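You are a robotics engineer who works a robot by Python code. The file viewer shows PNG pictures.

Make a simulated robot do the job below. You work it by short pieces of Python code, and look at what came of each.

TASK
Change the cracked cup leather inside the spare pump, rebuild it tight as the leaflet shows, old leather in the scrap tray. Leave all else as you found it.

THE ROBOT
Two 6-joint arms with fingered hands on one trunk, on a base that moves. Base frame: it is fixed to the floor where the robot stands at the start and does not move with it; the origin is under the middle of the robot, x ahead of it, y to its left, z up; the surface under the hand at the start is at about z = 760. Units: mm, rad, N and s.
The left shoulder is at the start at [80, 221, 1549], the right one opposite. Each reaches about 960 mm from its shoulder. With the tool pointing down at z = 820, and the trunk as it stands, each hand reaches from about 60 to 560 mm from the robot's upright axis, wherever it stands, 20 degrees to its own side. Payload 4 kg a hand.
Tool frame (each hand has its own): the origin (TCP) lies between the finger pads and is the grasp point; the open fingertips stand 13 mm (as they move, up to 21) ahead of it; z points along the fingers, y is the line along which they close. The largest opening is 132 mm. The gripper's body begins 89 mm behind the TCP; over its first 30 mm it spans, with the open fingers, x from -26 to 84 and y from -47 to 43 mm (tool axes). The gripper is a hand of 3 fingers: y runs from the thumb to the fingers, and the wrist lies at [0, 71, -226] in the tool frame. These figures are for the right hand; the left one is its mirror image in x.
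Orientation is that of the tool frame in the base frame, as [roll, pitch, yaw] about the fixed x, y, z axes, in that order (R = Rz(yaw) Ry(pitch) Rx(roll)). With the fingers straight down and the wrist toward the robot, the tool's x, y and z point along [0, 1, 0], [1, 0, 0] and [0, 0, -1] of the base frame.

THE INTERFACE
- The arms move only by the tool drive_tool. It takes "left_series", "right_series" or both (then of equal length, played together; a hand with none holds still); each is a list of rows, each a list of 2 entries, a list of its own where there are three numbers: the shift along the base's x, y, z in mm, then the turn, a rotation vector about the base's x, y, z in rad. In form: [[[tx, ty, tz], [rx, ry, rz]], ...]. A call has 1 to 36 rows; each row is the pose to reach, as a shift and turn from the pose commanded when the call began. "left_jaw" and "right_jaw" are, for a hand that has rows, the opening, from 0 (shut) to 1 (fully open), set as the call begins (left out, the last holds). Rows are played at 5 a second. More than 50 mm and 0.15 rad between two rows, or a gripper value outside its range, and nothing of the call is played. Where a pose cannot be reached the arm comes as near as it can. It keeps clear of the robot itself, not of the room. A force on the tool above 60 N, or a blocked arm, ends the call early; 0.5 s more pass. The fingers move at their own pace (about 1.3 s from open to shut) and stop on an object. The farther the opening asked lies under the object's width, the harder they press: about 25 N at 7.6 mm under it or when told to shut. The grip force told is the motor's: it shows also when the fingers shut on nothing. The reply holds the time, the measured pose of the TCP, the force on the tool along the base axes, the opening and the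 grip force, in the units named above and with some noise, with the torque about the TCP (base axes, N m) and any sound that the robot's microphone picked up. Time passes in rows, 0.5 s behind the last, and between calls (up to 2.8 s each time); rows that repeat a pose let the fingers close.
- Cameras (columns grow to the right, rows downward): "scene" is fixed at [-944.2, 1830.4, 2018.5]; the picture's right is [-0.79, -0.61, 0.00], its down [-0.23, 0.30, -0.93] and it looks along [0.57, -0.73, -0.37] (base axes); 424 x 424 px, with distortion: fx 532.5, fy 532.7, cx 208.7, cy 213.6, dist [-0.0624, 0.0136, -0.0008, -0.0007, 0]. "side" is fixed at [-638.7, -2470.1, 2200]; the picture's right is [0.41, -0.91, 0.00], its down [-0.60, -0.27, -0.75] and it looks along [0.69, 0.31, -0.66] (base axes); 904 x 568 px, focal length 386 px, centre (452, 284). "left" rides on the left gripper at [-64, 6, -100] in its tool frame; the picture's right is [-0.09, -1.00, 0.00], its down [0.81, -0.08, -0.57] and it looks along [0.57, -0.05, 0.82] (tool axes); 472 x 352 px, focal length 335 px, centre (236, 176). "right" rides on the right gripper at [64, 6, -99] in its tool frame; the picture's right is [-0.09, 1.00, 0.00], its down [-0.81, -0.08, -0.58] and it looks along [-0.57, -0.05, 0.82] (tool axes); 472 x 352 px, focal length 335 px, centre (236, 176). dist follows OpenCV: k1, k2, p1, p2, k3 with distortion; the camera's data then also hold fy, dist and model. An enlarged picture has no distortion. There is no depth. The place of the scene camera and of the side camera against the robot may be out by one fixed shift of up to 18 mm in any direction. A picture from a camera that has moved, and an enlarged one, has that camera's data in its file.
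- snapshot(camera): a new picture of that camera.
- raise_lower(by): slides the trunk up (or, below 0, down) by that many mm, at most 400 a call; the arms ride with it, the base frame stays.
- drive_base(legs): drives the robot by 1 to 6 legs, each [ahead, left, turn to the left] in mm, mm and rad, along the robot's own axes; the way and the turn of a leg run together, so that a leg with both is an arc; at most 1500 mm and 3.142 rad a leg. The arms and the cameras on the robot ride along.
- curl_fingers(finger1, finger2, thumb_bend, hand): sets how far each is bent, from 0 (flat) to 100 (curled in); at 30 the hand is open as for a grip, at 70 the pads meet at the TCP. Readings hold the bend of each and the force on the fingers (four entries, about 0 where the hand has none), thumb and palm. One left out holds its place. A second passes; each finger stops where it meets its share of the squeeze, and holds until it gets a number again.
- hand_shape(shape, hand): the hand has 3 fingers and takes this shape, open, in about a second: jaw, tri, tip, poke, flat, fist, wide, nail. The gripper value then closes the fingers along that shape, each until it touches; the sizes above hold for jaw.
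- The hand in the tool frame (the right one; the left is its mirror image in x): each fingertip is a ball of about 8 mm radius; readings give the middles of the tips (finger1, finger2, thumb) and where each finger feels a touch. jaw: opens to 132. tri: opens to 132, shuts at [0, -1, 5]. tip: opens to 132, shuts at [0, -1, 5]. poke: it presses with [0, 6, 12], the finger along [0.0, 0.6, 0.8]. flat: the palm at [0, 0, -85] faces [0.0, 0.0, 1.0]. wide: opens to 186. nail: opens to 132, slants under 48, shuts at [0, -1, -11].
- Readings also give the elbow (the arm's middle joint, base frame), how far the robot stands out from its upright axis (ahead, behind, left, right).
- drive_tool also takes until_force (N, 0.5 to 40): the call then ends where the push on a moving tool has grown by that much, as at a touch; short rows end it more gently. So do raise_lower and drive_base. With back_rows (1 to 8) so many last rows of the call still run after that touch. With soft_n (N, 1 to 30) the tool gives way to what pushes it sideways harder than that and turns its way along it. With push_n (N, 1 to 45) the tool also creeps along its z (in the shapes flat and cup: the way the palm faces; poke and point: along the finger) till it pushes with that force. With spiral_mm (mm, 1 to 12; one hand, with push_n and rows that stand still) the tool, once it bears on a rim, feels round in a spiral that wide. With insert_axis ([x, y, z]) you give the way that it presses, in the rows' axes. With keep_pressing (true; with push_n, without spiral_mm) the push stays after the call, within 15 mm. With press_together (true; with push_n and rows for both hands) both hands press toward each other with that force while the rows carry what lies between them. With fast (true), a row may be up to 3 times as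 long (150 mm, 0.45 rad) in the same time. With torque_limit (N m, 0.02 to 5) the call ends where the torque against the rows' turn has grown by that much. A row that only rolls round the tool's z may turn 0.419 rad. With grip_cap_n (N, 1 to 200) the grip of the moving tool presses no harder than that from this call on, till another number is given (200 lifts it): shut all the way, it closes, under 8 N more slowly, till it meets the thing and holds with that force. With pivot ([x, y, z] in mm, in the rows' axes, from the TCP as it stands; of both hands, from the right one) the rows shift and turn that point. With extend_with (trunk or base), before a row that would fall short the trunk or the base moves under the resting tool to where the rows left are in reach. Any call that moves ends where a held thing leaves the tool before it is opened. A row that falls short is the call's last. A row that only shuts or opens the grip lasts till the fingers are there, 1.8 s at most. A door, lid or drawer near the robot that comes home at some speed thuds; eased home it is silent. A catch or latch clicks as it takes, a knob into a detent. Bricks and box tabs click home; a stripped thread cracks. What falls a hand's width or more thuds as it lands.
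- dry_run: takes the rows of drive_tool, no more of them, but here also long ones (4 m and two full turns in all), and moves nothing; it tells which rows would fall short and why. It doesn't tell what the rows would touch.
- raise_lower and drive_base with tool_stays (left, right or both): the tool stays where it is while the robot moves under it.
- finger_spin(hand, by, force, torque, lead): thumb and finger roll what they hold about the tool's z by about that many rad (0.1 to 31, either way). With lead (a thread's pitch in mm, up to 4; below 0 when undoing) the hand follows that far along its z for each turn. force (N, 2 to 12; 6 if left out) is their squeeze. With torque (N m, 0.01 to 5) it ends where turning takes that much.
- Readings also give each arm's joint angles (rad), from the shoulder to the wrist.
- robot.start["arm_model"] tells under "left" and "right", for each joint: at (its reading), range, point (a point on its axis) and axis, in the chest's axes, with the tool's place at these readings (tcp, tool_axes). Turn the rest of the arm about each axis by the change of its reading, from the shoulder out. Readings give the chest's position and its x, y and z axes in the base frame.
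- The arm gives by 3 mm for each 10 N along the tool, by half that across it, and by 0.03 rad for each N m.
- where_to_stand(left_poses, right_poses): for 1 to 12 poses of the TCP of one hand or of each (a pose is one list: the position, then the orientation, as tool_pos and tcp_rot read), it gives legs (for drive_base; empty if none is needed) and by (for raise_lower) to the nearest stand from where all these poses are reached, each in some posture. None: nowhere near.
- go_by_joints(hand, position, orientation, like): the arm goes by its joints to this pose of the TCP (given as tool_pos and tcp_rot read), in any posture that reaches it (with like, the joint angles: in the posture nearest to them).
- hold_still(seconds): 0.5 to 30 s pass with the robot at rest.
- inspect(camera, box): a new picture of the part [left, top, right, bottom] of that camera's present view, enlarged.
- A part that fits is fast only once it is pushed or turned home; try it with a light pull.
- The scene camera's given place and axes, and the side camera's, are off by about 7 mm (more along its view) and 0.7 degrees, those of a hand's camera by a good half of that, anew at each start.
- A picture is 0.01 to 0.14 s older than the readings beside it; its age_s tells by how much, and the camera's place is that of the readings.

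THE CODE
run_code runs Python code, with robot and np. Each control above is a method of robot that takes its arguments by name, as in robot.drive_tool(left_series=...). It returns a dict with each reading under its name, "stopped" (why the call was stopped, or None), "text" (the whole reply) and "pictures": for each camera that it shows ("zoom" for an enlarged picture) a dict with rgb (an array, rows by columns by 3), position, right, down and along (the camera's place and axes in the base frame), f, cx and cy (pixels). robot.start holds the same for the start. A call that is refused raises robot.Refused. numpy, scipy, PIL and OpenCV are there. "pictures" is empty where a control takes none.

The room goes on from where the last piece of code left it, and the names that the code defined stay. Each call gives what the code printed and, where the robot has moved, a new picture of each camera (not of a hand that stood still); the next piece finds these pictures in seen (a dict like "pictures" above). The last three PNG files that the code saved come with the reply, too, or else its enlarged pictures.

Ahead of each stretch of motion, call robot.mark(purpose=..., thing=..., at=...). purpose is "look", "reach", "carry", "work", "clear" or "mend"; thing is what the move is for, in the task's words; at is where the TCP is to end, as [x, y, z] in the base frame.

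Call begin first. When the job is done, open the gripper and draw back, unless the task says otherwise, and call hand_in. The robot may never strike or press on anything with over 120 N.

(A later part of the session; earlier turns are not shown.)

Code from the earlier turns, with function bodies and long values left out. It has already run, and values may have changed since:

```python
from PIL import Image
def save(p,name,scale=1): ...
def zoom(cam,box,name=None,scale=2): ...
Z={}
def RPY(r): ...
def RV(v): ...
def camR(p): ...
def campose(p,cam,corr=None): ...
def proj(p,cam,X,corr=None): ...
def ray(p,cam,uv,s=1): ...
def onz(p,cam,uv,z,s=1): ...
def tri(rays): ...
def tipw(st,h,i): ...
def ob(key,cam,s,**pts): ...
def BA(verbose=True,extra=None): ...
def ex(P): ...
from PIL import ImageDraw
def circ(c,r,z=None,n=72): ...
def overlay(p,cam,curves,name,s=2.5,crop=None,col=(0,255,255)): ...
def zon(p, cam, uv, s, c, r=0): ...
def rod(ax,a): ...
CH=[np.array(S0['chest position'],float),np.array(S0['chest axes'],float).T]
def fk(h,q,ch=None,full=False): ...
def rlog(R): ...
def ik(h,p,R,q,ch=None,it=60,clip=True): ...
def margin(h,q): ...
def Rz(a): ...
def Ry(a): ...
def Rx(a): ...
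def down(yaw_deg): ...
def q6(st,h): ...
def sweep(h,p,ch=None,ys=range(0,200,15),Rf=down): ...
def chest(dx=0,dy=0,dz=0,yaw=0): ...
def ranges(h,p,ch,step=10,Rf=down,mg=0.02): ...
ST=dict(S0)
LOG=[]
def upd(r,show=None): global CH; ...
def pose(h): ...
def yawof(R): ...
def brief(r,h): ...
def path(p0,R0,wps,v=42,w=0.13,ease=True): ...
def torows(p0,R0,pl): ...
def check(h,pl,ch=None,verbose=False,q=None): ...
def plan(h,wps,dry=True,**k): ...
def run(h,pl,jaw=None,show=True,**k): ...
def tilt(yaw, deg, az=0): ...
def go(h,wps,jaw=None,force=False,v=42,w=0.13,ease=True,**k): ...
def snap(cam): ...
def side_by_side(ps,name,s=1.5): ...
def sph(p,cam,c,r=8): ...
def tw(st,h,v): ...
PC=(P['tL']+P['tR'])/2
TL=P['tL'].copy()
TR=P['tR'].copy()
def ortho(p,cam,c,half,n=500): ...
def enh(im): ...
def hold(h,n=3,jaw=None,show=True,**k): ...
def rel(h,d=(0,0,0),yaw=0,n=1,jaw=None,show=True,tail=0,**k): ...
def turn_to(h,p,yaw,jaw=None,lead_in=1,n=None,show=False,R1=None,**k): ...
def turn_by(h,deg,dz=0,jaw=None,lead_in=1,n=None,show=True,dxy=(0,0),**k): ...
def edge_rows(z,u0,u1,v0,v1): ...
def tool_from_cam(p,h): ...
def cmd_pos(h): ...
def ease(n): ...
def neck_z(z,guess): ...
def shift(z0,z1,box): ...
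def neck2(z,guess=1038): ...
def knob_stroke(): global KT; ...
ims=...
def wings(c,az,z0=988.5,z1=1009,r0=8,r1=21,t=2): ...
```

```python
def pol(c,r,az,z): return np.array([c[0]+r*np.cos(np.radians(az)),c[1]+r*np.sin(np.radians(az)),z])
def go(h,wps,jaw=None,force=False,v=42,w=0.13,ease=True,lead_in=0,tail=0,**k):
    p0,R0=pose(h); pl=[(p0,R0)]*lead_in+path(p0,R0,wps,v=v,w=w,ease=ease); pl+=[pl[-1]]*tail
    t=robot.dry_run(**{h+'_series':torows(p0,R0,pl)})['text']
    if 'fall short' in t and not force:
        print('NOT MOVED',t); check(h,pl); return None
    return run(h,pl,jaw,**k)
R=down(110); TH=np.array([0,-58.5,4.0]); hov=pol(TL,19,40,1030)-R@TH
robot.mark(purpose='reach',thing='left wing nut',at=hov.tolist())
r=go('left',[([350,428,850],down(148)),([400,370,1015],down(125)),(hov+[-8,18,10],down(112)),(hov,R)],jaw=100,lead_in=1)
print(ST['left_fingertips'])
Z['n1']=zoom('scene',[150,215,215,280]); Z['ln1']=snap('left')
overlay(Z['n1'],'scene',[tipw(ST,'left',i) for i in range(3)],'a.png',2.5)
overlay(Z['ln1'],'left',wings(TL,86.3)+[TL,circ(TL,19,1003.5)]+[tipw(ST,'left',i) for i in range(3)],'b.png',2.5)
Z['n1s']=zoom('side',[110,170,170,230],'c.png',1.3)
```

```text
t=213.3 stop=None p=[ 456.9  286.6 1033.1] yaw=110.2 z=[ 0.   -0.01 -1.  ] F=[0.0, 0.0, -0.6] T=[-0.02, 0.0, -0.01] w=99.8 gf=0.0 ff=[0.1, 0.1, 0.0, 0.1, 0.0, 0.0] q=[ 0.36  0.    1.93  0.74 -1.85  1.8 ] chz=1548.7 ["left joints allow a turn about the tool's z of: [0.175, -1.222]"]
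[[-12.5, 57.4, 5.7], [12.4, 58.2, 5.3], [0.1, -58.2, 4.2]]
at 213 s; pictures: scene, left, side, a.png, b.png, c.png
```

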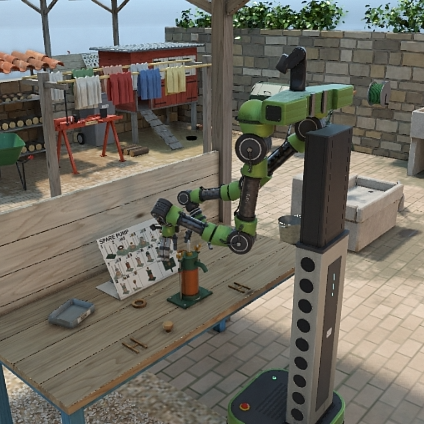

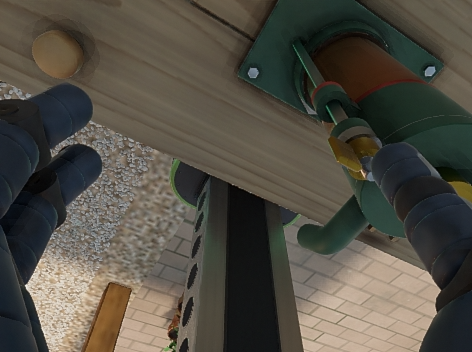

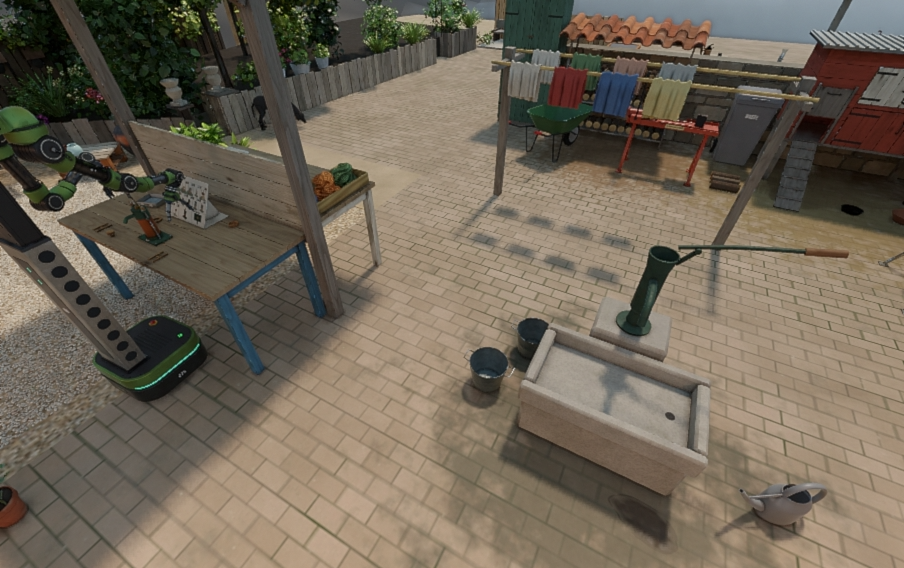

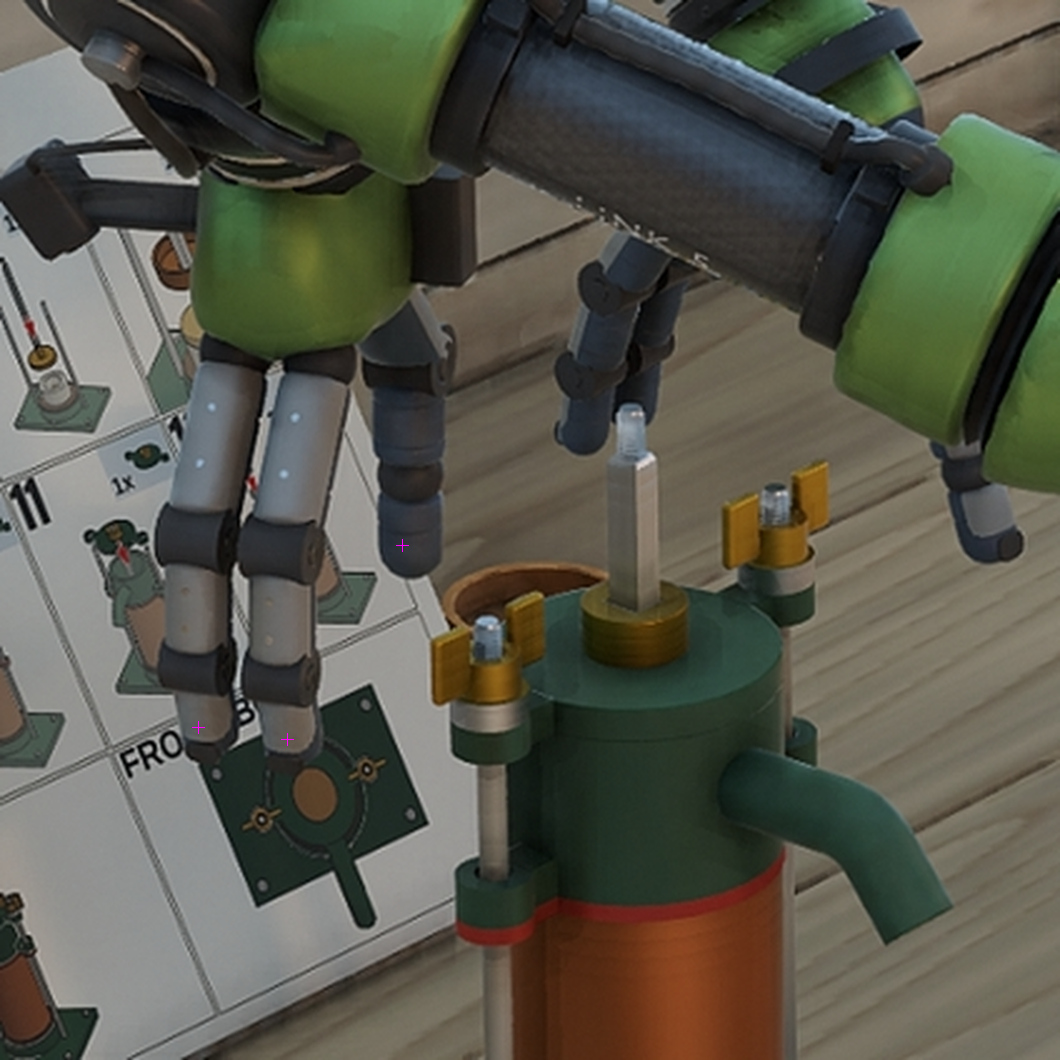

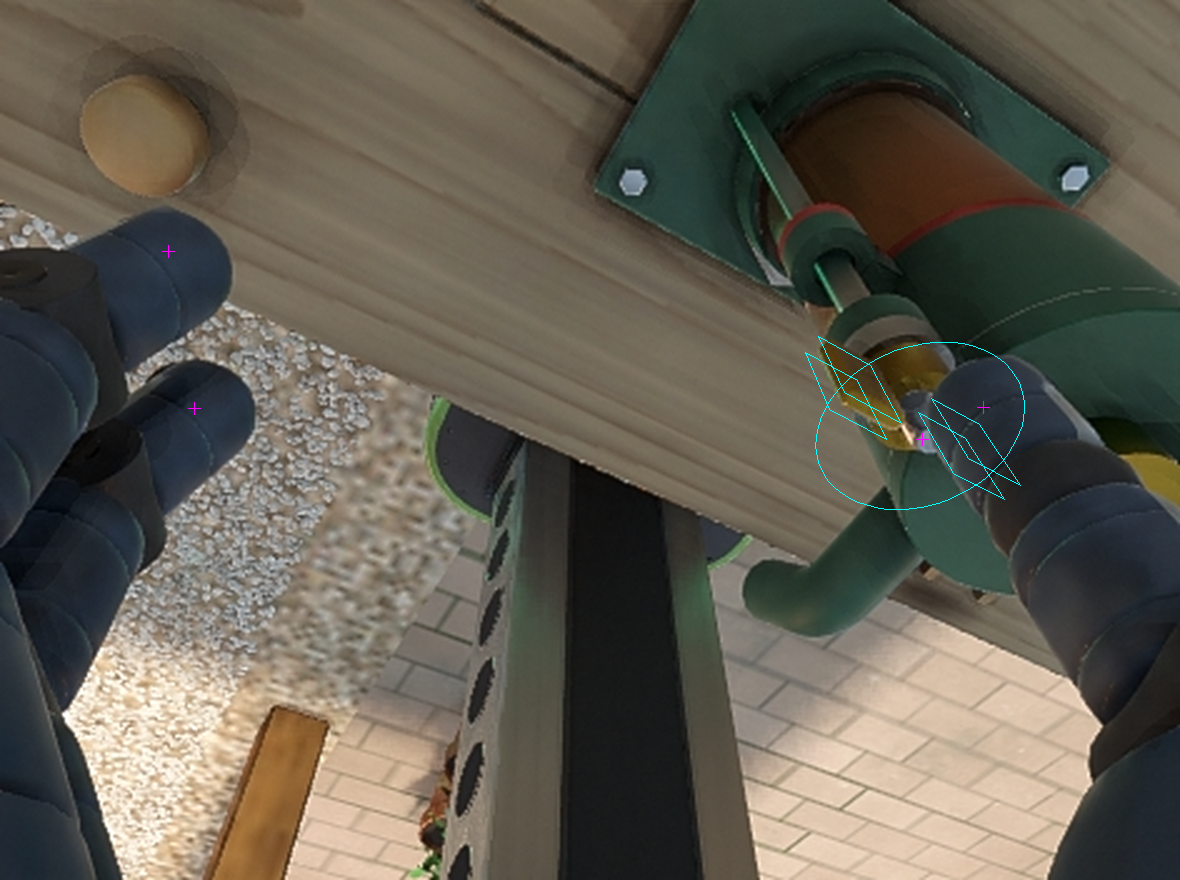

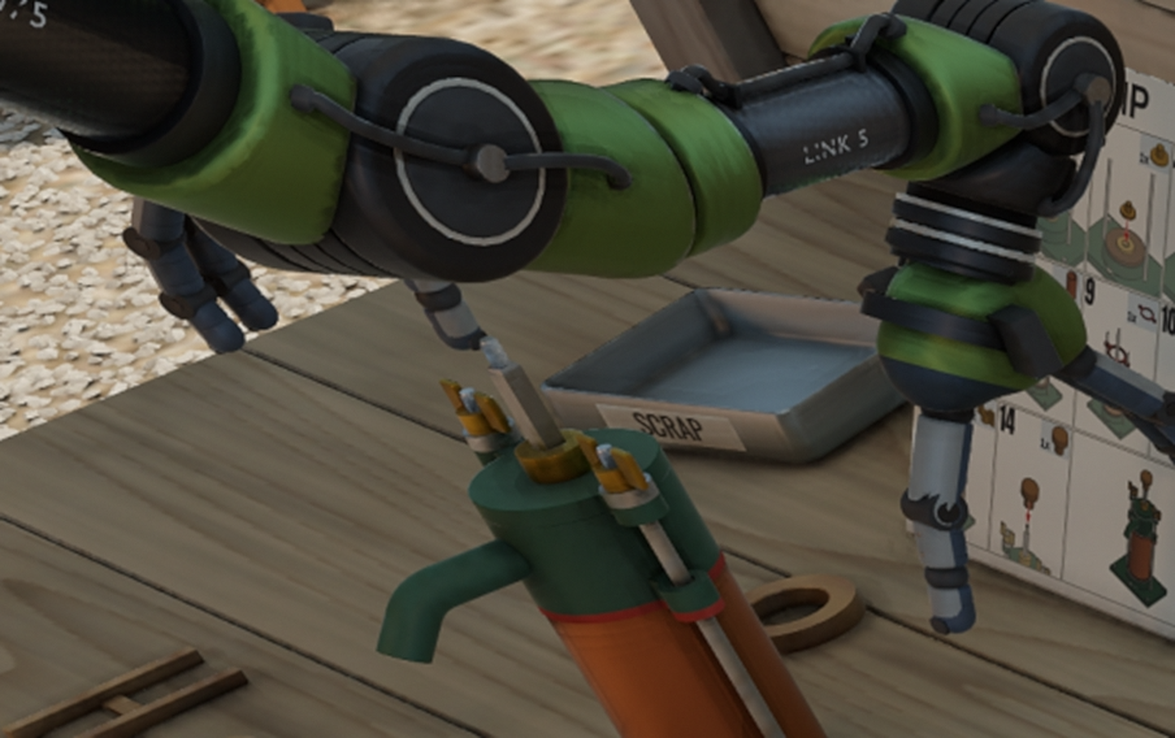

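```python
c=cmd_pos('left'); print(c,hov,pose('left')[0],CH[0],ST['chest axes'])
print(Z['ln1']['age_s'],Z['n1']['age_s'],tool_from_cam(Z['ln1'],'left')[0])
for l in LOG[-4:]: print(l['t'],l['left_tool_pos'],l['chest position'],l['right_tool_pos'])
```

```text
[ 453.71  286.46 1034.75] [ 453.07  286.12 1034.  ] [ 456.9  286.6 1033.1] [   3.3    0.5 1548.7] [[1.0, 0.0, -0.0025], [0.0, 1.0, -0.0006], [0.0025, 0.0006, 1.0]]
0.05 0.101 [ 455.3   285.41 1032.99]
203.8 [455.5, 160.1, 1104.4] [4.0, -0.5, 1549.4] [565.4, -45.5, 932.8]
207.1 [349.5, 429.2, 806.6] [2.9, 0.9, 1548.7] [565.3, -45.1, 932.7]
209.3 [348.2, 430.2, 790.9] [3.0, 1.3, 1548.7] [565.6, -44.9, 932.8]
213.3 [456.9, 286.6, 1033.1] [3.3, 0.5, 1548.7] [565.3, -45.3, 932.8]
at 213 s; pictures: scene, side
```

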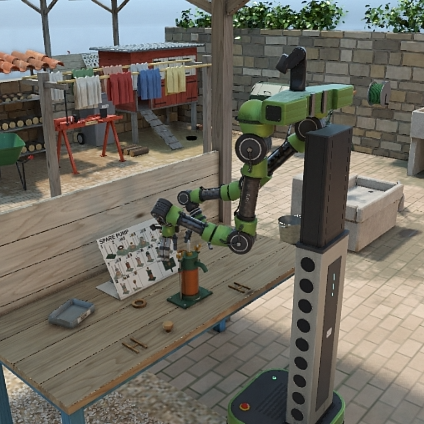

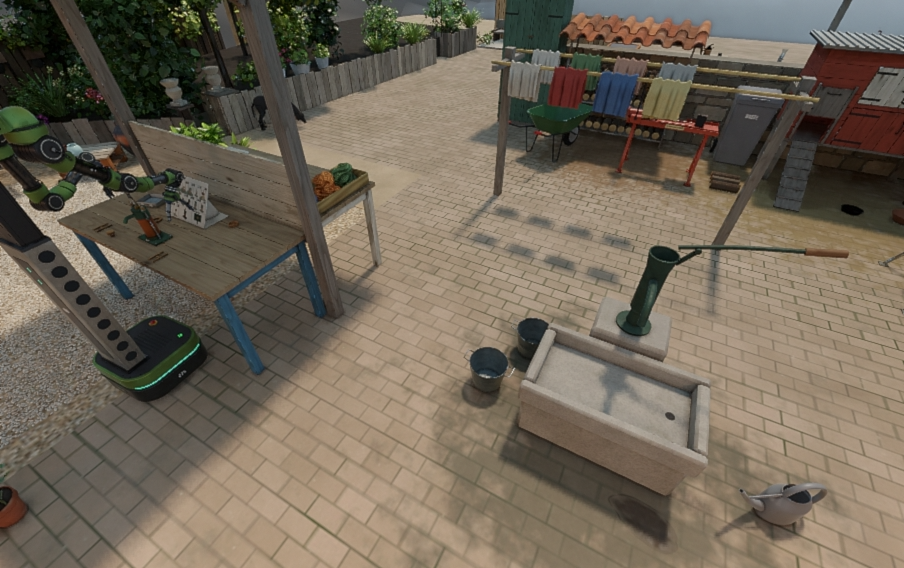

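```python
CMD={'left':[c.copy(),down(110)],'right':[np.array([565.3,-44.1,934.0]),down(0)]}
def send(h,pl,jaw=None,show=True,dry=True,**k):
    p0,R0=CMD[h]; rows=torows(p0,R0,pl)
    if dry:
        t=robot.dry_run(**{h+'_series':rows})['text']
        if 'fall short' in t: print('NOT MOVED',t); check(h,pl); raise RuntimeError('short')
    a={h+'_series':rows}
    if jaw is not None: a[h+'_jaw']=float(np.clip(jaw/132,0,1))
    r=upd(robot.drive_tool(**a,**k))
    if r['stopped'] or any(x in k for x in('push_n','soft_n','extend_with')):
        pc=cmd_pos(h); Rs=[R for p,R in pl]
        same=max(np.linalg.norm(rlog(R@R0.T)) for R in Rs)<1e-3 and 'soft_n' not in k
        CMD[h]=[pc,R0 if same else (pose(h)[1] if (r['stopped'] or 'soft_n' in k) else pl[-1][1])]
    else: CMD[h]=[np.array(pl[-1][0],float),pl[-1][1]]
    if show:
        p,R=pose(h); ex_=[l for l in r['text'].split('\n') if not any(l.startswith(q) for q in('left_','right_','t:','trunk','robot x','stands','chest','left joints','right joints','stopped in'))]
        print(f"t={ST['t']} p={p} cmd={CMD[h][0]} yaw={yawof(R):.1f} dR={np.degrees(rlog(R@CMD[h][1].T))} F={ST[h+'_contact_force']} Fm={r.get(h+'_mean force')} T={ST[h+'_torque']} w={ST[h+'_grip_width']} ff={ST[h+'_finger forces']}",('STOP '+r['stopped'][:70]) if r['stopped'] else '',ex_ or '')
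    return r
def mv(h,wps,jaw=None,v=42,w=0.13,ease=True,lead_in=0,tail=0,**k):
    p0,R0=CMD[h]; pl=[(p0,R0)]*lead_in+path(p0,R0,wps,v=v,w=w,ease=ease); pl+=[pl[-1]]*tail
    return send(h,pl,jaw,**k)
def step(h,d,n=1,jaw=None,tail=0,lead_in=0,**k):
    p0,R0=CMD[h]; pl=[(p0,R0)]*lead_in+[(p0+np.array(d,float)*(i+1)/n,R0) for i in range(n)]; pl+=[pl[-1]]*tail
    return send(h,pl,jaw,dry=False,**k)
def grip(h,jaw,n=1,**k): return send(h,[tuple(CMD[h])]*n,jaw,dry=False,**k)
def orbit(c,a0,a1,n,z0,z1,R,rho=19,TH=TH):
    return [(pol(c,rho,a0+(a1-a0)*(i+1)/n,z0+(z1-z0)*(i+1)/n)-R@TH,R) for i in range(n)]
R=down(110)
r=mv('left',[(pol(TL,19,40,1004)-R@TH,R)],v=15,until_force=5)
robot.mark(purpose='work',thing='left wing nut',at=(pol(TL,19,100,1004)-R@TH).tolist())
AZ=40
for a in (56,64,72):
    r=send('left',orbit(TL,AZ,a,2,1004,1004,R)); AZ=a; print(ST['left_fingertips'][2])
    if np.linalg.norm(ST['left_contact_force'])>30: break
Z['ln2']=snap('left'); Z['n2']=zoom('scene',[165,235,205,275],'a.png',2)
overlay(Z['ln2'],'left',wings(TL,86.3)+[TL]+[tipw(ST,'left',i) for i in range(3)],'b.png',4,crop=(1100,300,1888,1000))
```

```text
t=215.1 p=[ 452.7  285.3 1007.1] cmd=[ 453.07  286.12 1008.  ] yaw=110.3 dR=[-0.39 -0.2   0.32] F=[-0.3, -0.2, 0.5] Fm=None T=[0.03, -0.01, -0.04] w=99.8 ff=[0.0, 0.0, 0.0, 0.1, 0.0, 0.0]  
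t=216.0 p=[ 450.8  288.5 1007.2] cmd=[ 449.14  289.66 1008.  ] yaw=110.3 dR=[-0.39 -0.2   0.32] F=[1.2, -0.7, 0.7] Fm=None T=[0.02, -0.01, 0.02] w=99.8 ff=[0.0, 0.0, 0.1, 0.1, 0.8, 0.1]  
[0.1, -58.2, 4.2]
t=216.9 p=[ 447.   289.9 1008. ] cmd=[ 446.85  290.99 1008.  ] yaw=110.2 dR=[-0.39 -0.2   0.2 ] F=[2.9, -0.5, -0.1] Fm=None T=[0.02, 0.01, 0.16] w=99.8 ff=[0.1, 0.1, 0.1, 0.0, 3.1, 0.1]  
[-1.0, -59.8, 4.5]
t=217.7 p=[ 445.1  291.5 1008. ] cmd=[ 444.39  291.98 1008.  ] yaw=110.3 dR=[-0.39 -0.2   0.32] F=[2.7, -0.4, -0.1] Fm=None T=[0.03, 0.02, 0.16] w=100.3 ff=[0.1, 0.0, 0.1, 0.0, 2.8, 0.0]  
[0.3, -59.4, 3.1]
at 218 s; pictures: scene, left, side, a.png, b.png
```

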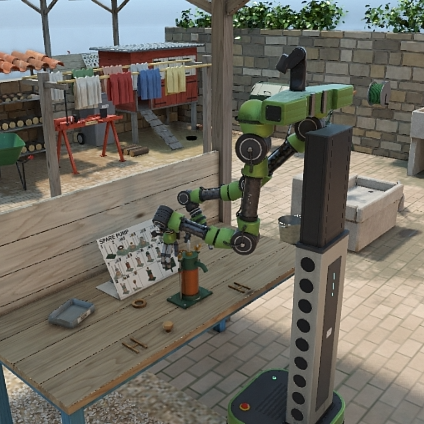

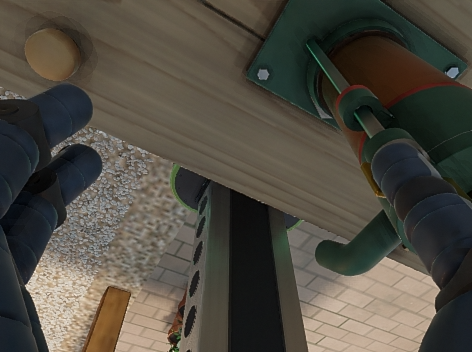

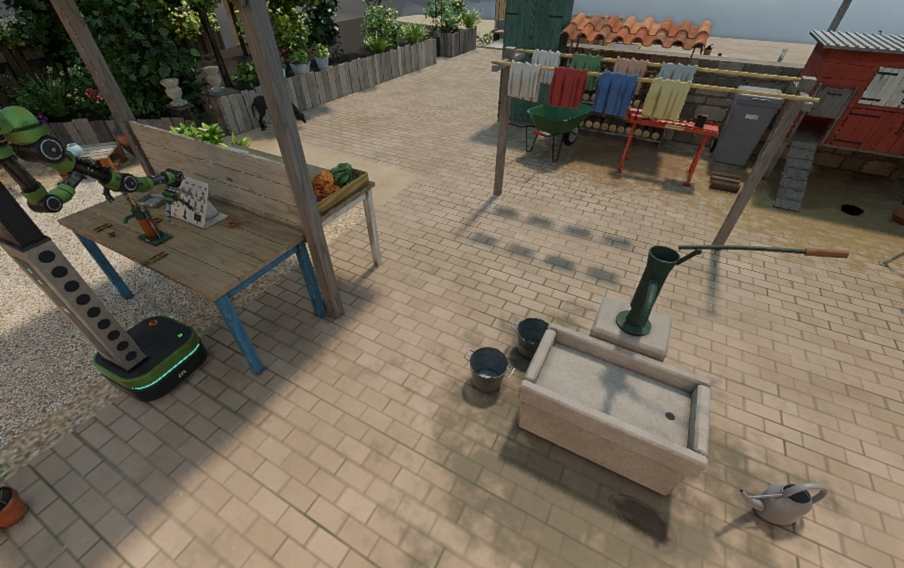

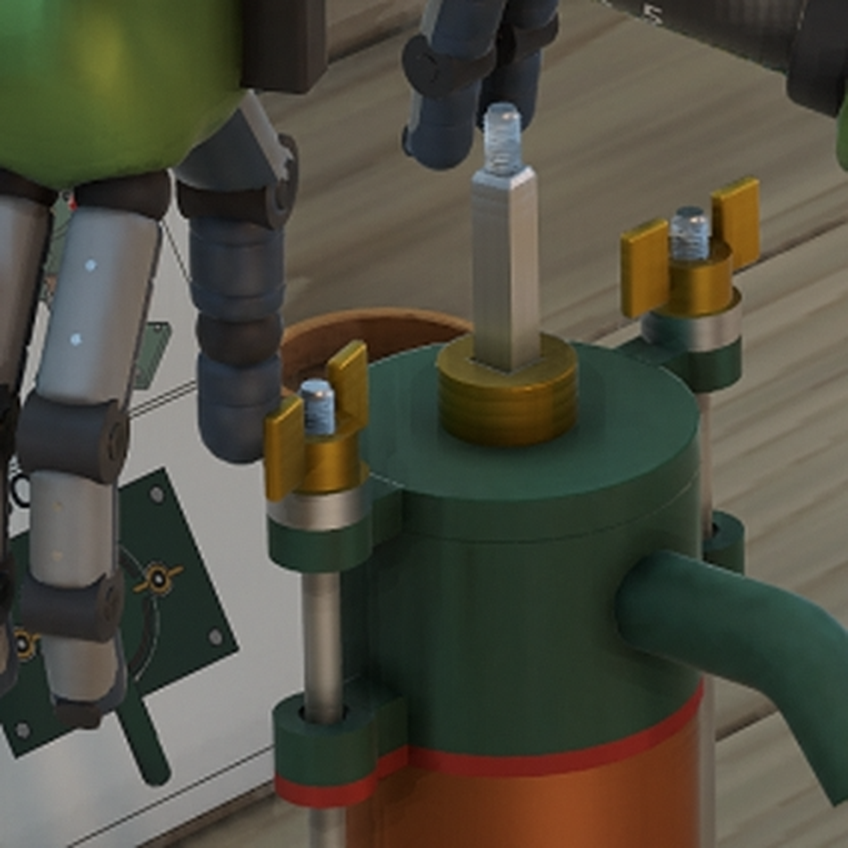

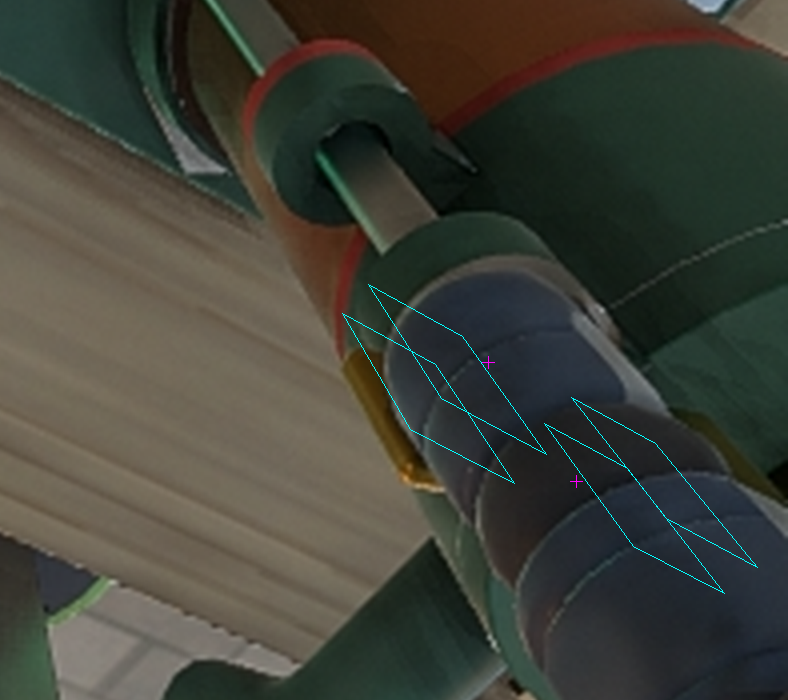

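```python
for a,n in ((95,2),(130,2)):
    r=send('left',orbit(TL,AZ,a,n,1004,1004,R)); AZ=a
r=send('left',orbit(TL,AZ,400,13,1004,1005,R)); AZ=400
Z['ln3']=snap('left'); Z['n3']=zoom('scene',[165,235,205,275])
overlay(Z['n3'],'scene',wings(TL,AZ+32,z0=990.2,z1=1009.2,r1=20.5)+[circ(TL,8.5,987.2)],'a.png',2.5)
```

```text
t=218.6 p=[ 435.6  293.4 1007. ] cmd=[ 436.86  292.84 1008.  ] yaw=110.2 dR=[-0.5  -0.24  0.2 ] F=[1.3, 0.6, -0.3] Fm=None T=[0.0, 0.0, 0.12] w=99.0 ff=[0.0, 0.1, 0.1, 0.1, 2.0, 0.0]  
t=219.5 p=[ 426.3  289.7 1008.8] cmd=[ 426.3   288.46 1008.  ] yaw=110.2 dR=[-0.39 -0.2   0.2 ] F=[0.5, 1.8, -0.8] Fm=None T=[0.04, 0.01, 0.08] w=98.9 ff=[0.0, 0.0, 0.0, 0.0, 1.9, 0.0]  
t=222.5 p=[ 454.   285.  1008.7] cmd=[ 453.07  286.12 1009.  ] yaw=109.9 dR=[-0.46 -0.35 -0.09] F=[2.2, -1.8, 0.2] Fm=None T=[-0.04, 0.01, 0.08] w=100.9 ff=[0.0, 0.1, 0.1, 0.0, 2.3, 0.1]
at 223 s; pictures: scene, left, side, a.png
```

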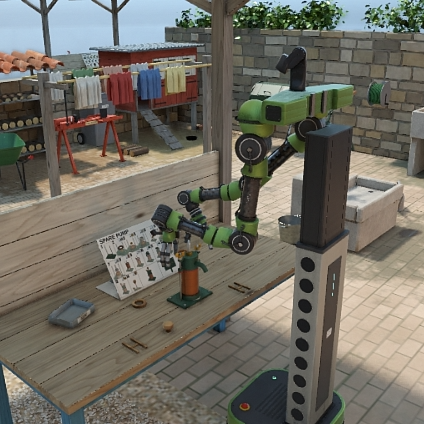

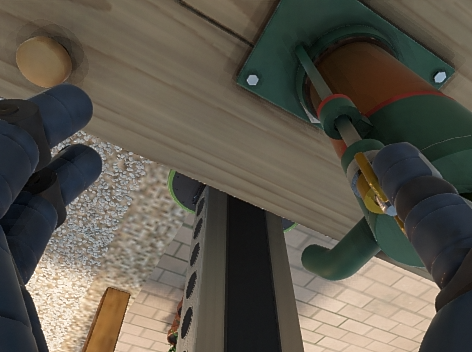

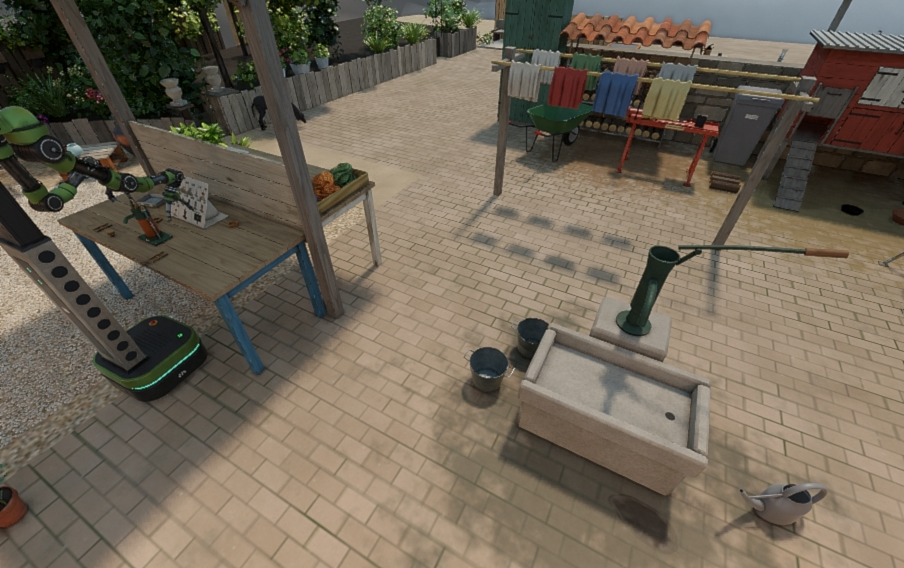

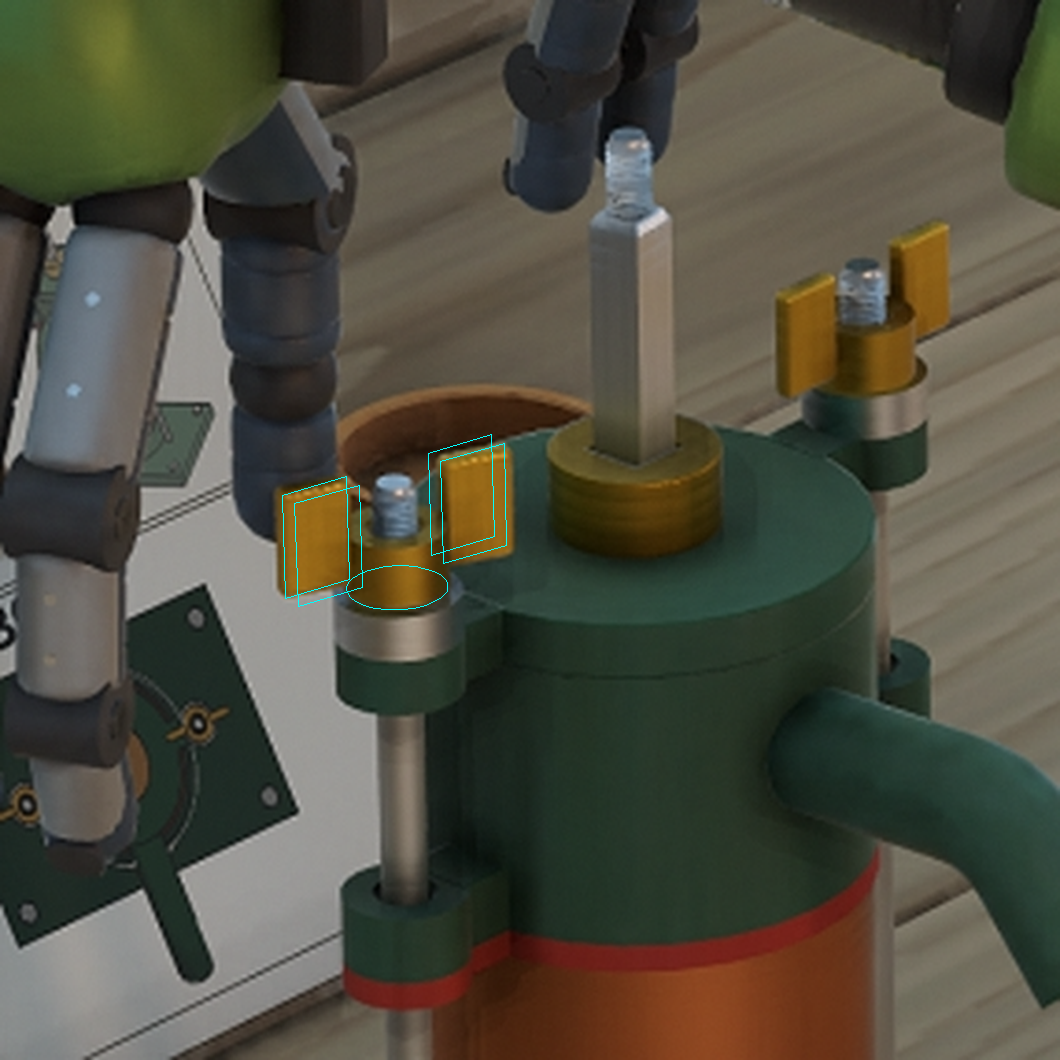

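```python
def spin(h,c,a0,a1,zf,R,dstep=24,**k):
    n=int(np.ceil(abs(a1-a0)/dstep)); return send(h,orbit(c,a0,a1,n,zf(a0),zf(a1),R),dry=False,**k)
zf=lambda a:1004+1.0*(a-40)/360
r=spin('left',TL,AZ,1120,zf,R); AZ=1120
Z['n4']=zoom('scene',[165,235,205,275])
r=spin('left',TL,AZ,1440,zf,R); AZ=1440
Z['n5']=zoom('scene',[165,235,205,275])
overlay(Z['n4'],'scene',wings(TL,1120+28,z0=989+3.7,z1=1008+3.7,r1=20.5)+[circ(TL,8.5,986+3.7)],'a.png',2.5,crop=(150,350,650,750))
overlay(Z['n5'],'scene',wings(TL,AZ+28,z0=989+4.8,z1=1008+4.8,r1=20.5)+[circ(TL,8.5,986+4.8)],'b.png',2.5,crop=(150,350,650,750))
```

```text
t=229.6 p=[ 454.3  284.7 1012. ] cmd=[ 453.07  286.12 1011.  ] yaw=109.9 dR=[-0.46 -0.35 -0.09] F=[0.3, -1.4, 0.3] Fm=None T=[-0.01, 0.02, 0.06] w=100.2 ff=[0.0, 0.0, 0.0, 0.0, 2.2, 0.0]  
t=233.0 p=[ 456.8  273.  1011.1] cmd=[ 457.52  273.91 1011.89] yaw=109.8 dR=[-0.42 -0.28 -0.2 ] F=[1.1, -2.2, 0.1] Fm=None T=[-0.03, 0.0, -0.08] w=100.1 ff=[0.0, 0.0, 0.1, 0.1, 2.2, 0.1]
at 233 s; pictures: scene, left, side, a.png, b.png
```

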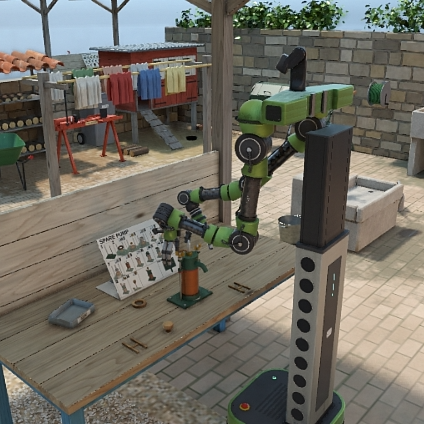

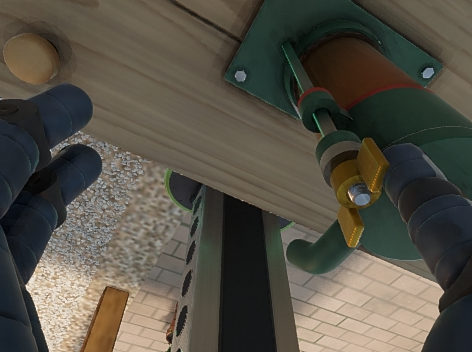

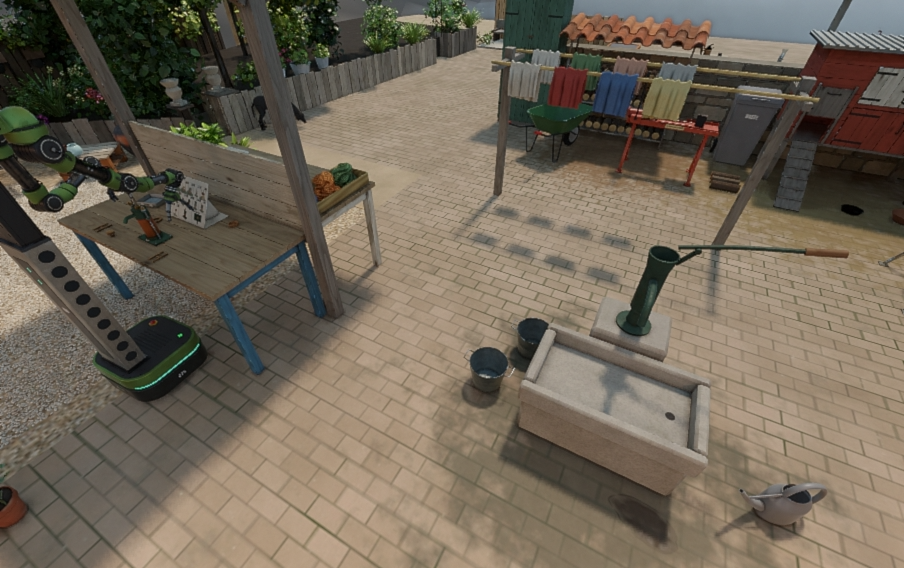

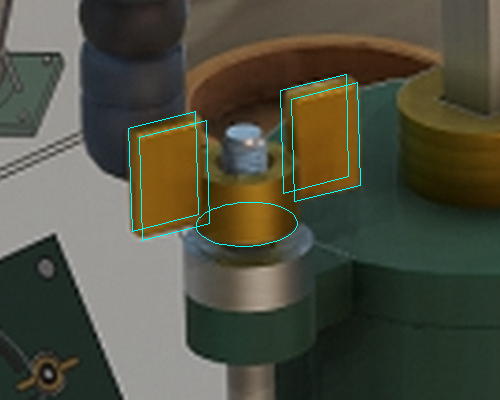

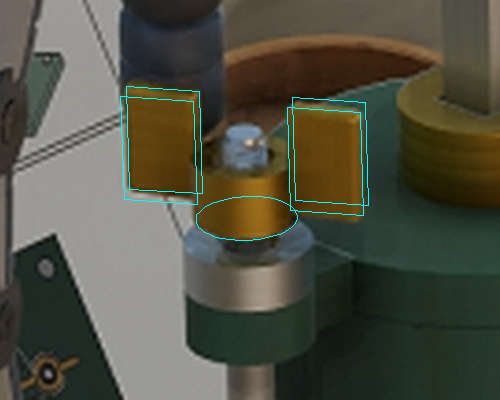

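```python
r=spin('left',TL,AZ,1630,zf,R); AZ=1630
Z['n6']=zoom('scene',[165,235,205,275])
overlay(Z['n6'],'scene',wings(TL,AZ+26,z0=989+5.4,z1=1008+5.4,r1=20.5)+[circ(TL,8.5,986+5.4)],'b.png',2.5,crop=(150,350,650,750))
```

```text
t=235.5 p=[ 418.8  272.6 1013.8] cmd=[ 419.81  270.61 1012.42] yaw=109.9 dR=[-0.42 -0.28 -0.08] F=[-0.1, -0.3, -1.7] Fm=None T=[0.03, 0.02, -0.03] w=100.6 ff=[0.0, 0.1, 0.0, 0.1, 0.2, 0.0]
at 236 s; pictures: scene, left, side, b.png
```

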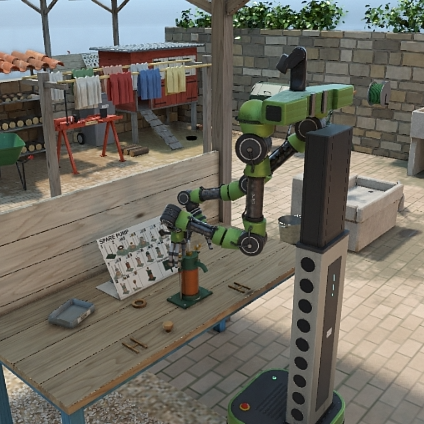

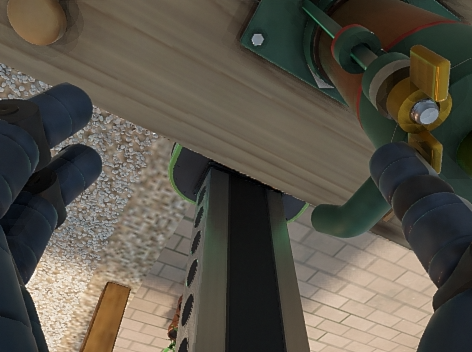

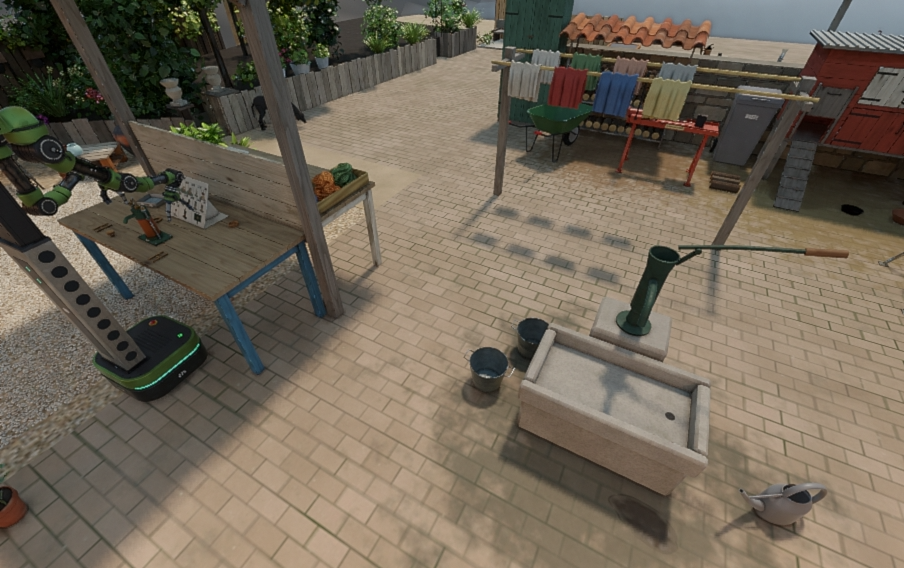

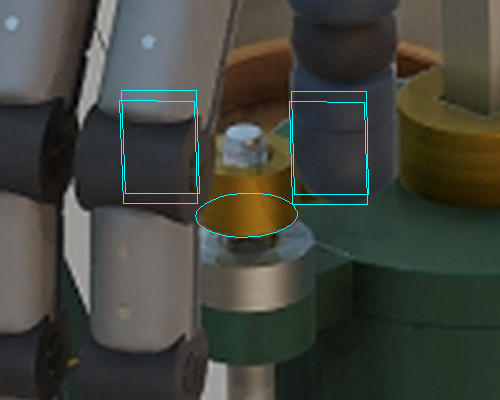

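```python
Z['ln6']=zoom('left',[360,20,472,190])
def ortho_im(p,cam,c,half,name,n=800,marks=(),rings=()):
    im=Image.fromarray(ortho(p,cam,c,half,n)); d=ImageDraw.Draw(im); s=n/(2*half)
    d.line([n/2-10,n/2,n/2+10,n/2],fill=(255,0,255)); d.line([n/2,n/2-10,n/2,n/2+10],fill=(255,0,255))
    for r_ in rings: d.ellipse([n/2-r_*s,n/2-r_*s,n/2+r_*s,n/2+r_*s],outline=(0,255,255))
    for a in marks:
        u=np.array([-np.sin(np.radians(a)),-np.cos(np.radians(a))])*half*s; d.line([n/2-u[0],n/2-u[1],n/2+u[0],n/2+u[1]],fill=(0,255,255))
    if name: im.save(name)
    return im
ortho_im(Z['ln6'],'left',[TL[0],TL[1],1013.4],30,'a.png',marks=(36,),rings=(20.5,))
ortho_im(Z['ln6'],'left',[TL[0],TL[1],1006],30,'b.png',rings=(3,))
```

```text
at 236 s; pictures: a.png, b.png
```

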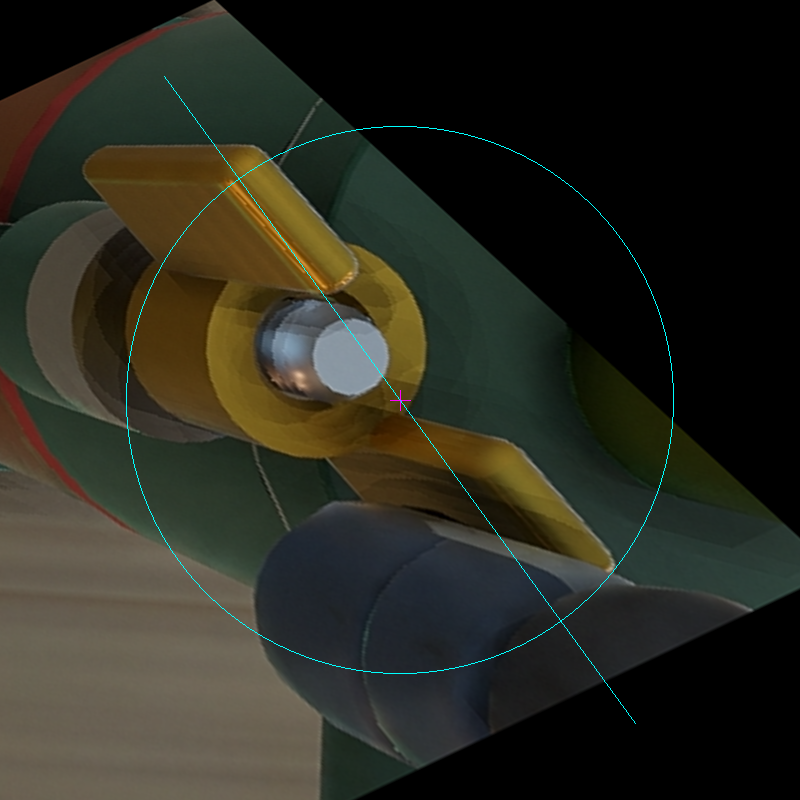

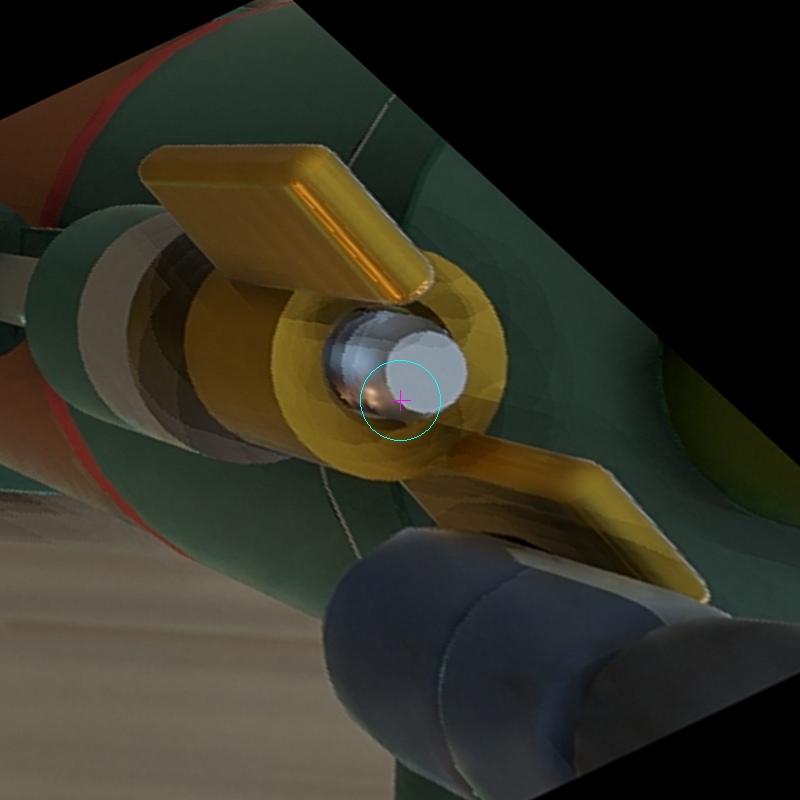

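```python
def lean(yaw,deg): return down(yaw)@Rx(np.radians(-deg))   # thumb lower than the fingers
Rn=lean(132,6); print(Rn[:,1],Rn[:,2])
NUTC=np.array([0,2.1,4.0])   # point of the nut's axis at the tips' level, tool frame
tg=np.array([TL[0],TL[1],999.8])-Rn@NUTC
robot.mark(purpose='reach',thing='left wing nut',at=tg.tolist())
p0=CMD['left'][0]
r=mv('left',[(p0+[0,2,22],down(113)),(tg+[-6,8,30],lean(129,5)),(tg+[0,0,14],Rn)],jaw=28,v=25)
Z['ln7']=zoom('left',[136,60,336,260]); Z['n7']=zoom('scene',[165,235,205,275])
print(ST['left_fingertips'])
overlay(Z['ln7'],'left',wings(TL,42,z0=994.4,z1=1013.4,r1=20.5)+[circ(TL,3,1006),circ(TL,8.5,1001.4)]+[tipw(ST,'left',i) for i in range(3)],'a.png',2.5)
overlay(Z['n7'],'scene',[tipw(ST,'left',i) for i in range(3)],'b.png',2.5)
```

```text
[-0.67  0.74  0.1 ] [-0.07  0.08 -0.99]
t=237.5 p=[ 459.4  217.8 1017. ] cmd=[ 460.2   217.07 1017.56] yaw=132.0 dR=[-0.23 -0.44 -0.03] F=[0.3, 0.2, -0.1] Fm=None T=[-0.01, 0.01, 0.0] w=28.4 ff=[0.1, 0.1, 0.1, 0.1, 0.1, 0.0]  
[[-11.7, 22.5, 4.7], [11.3, 22.8, 5.0], [-0.6, -22.3, 3.7]]
at 238 s; pictures: scene, left, side, a.png, b.png
```

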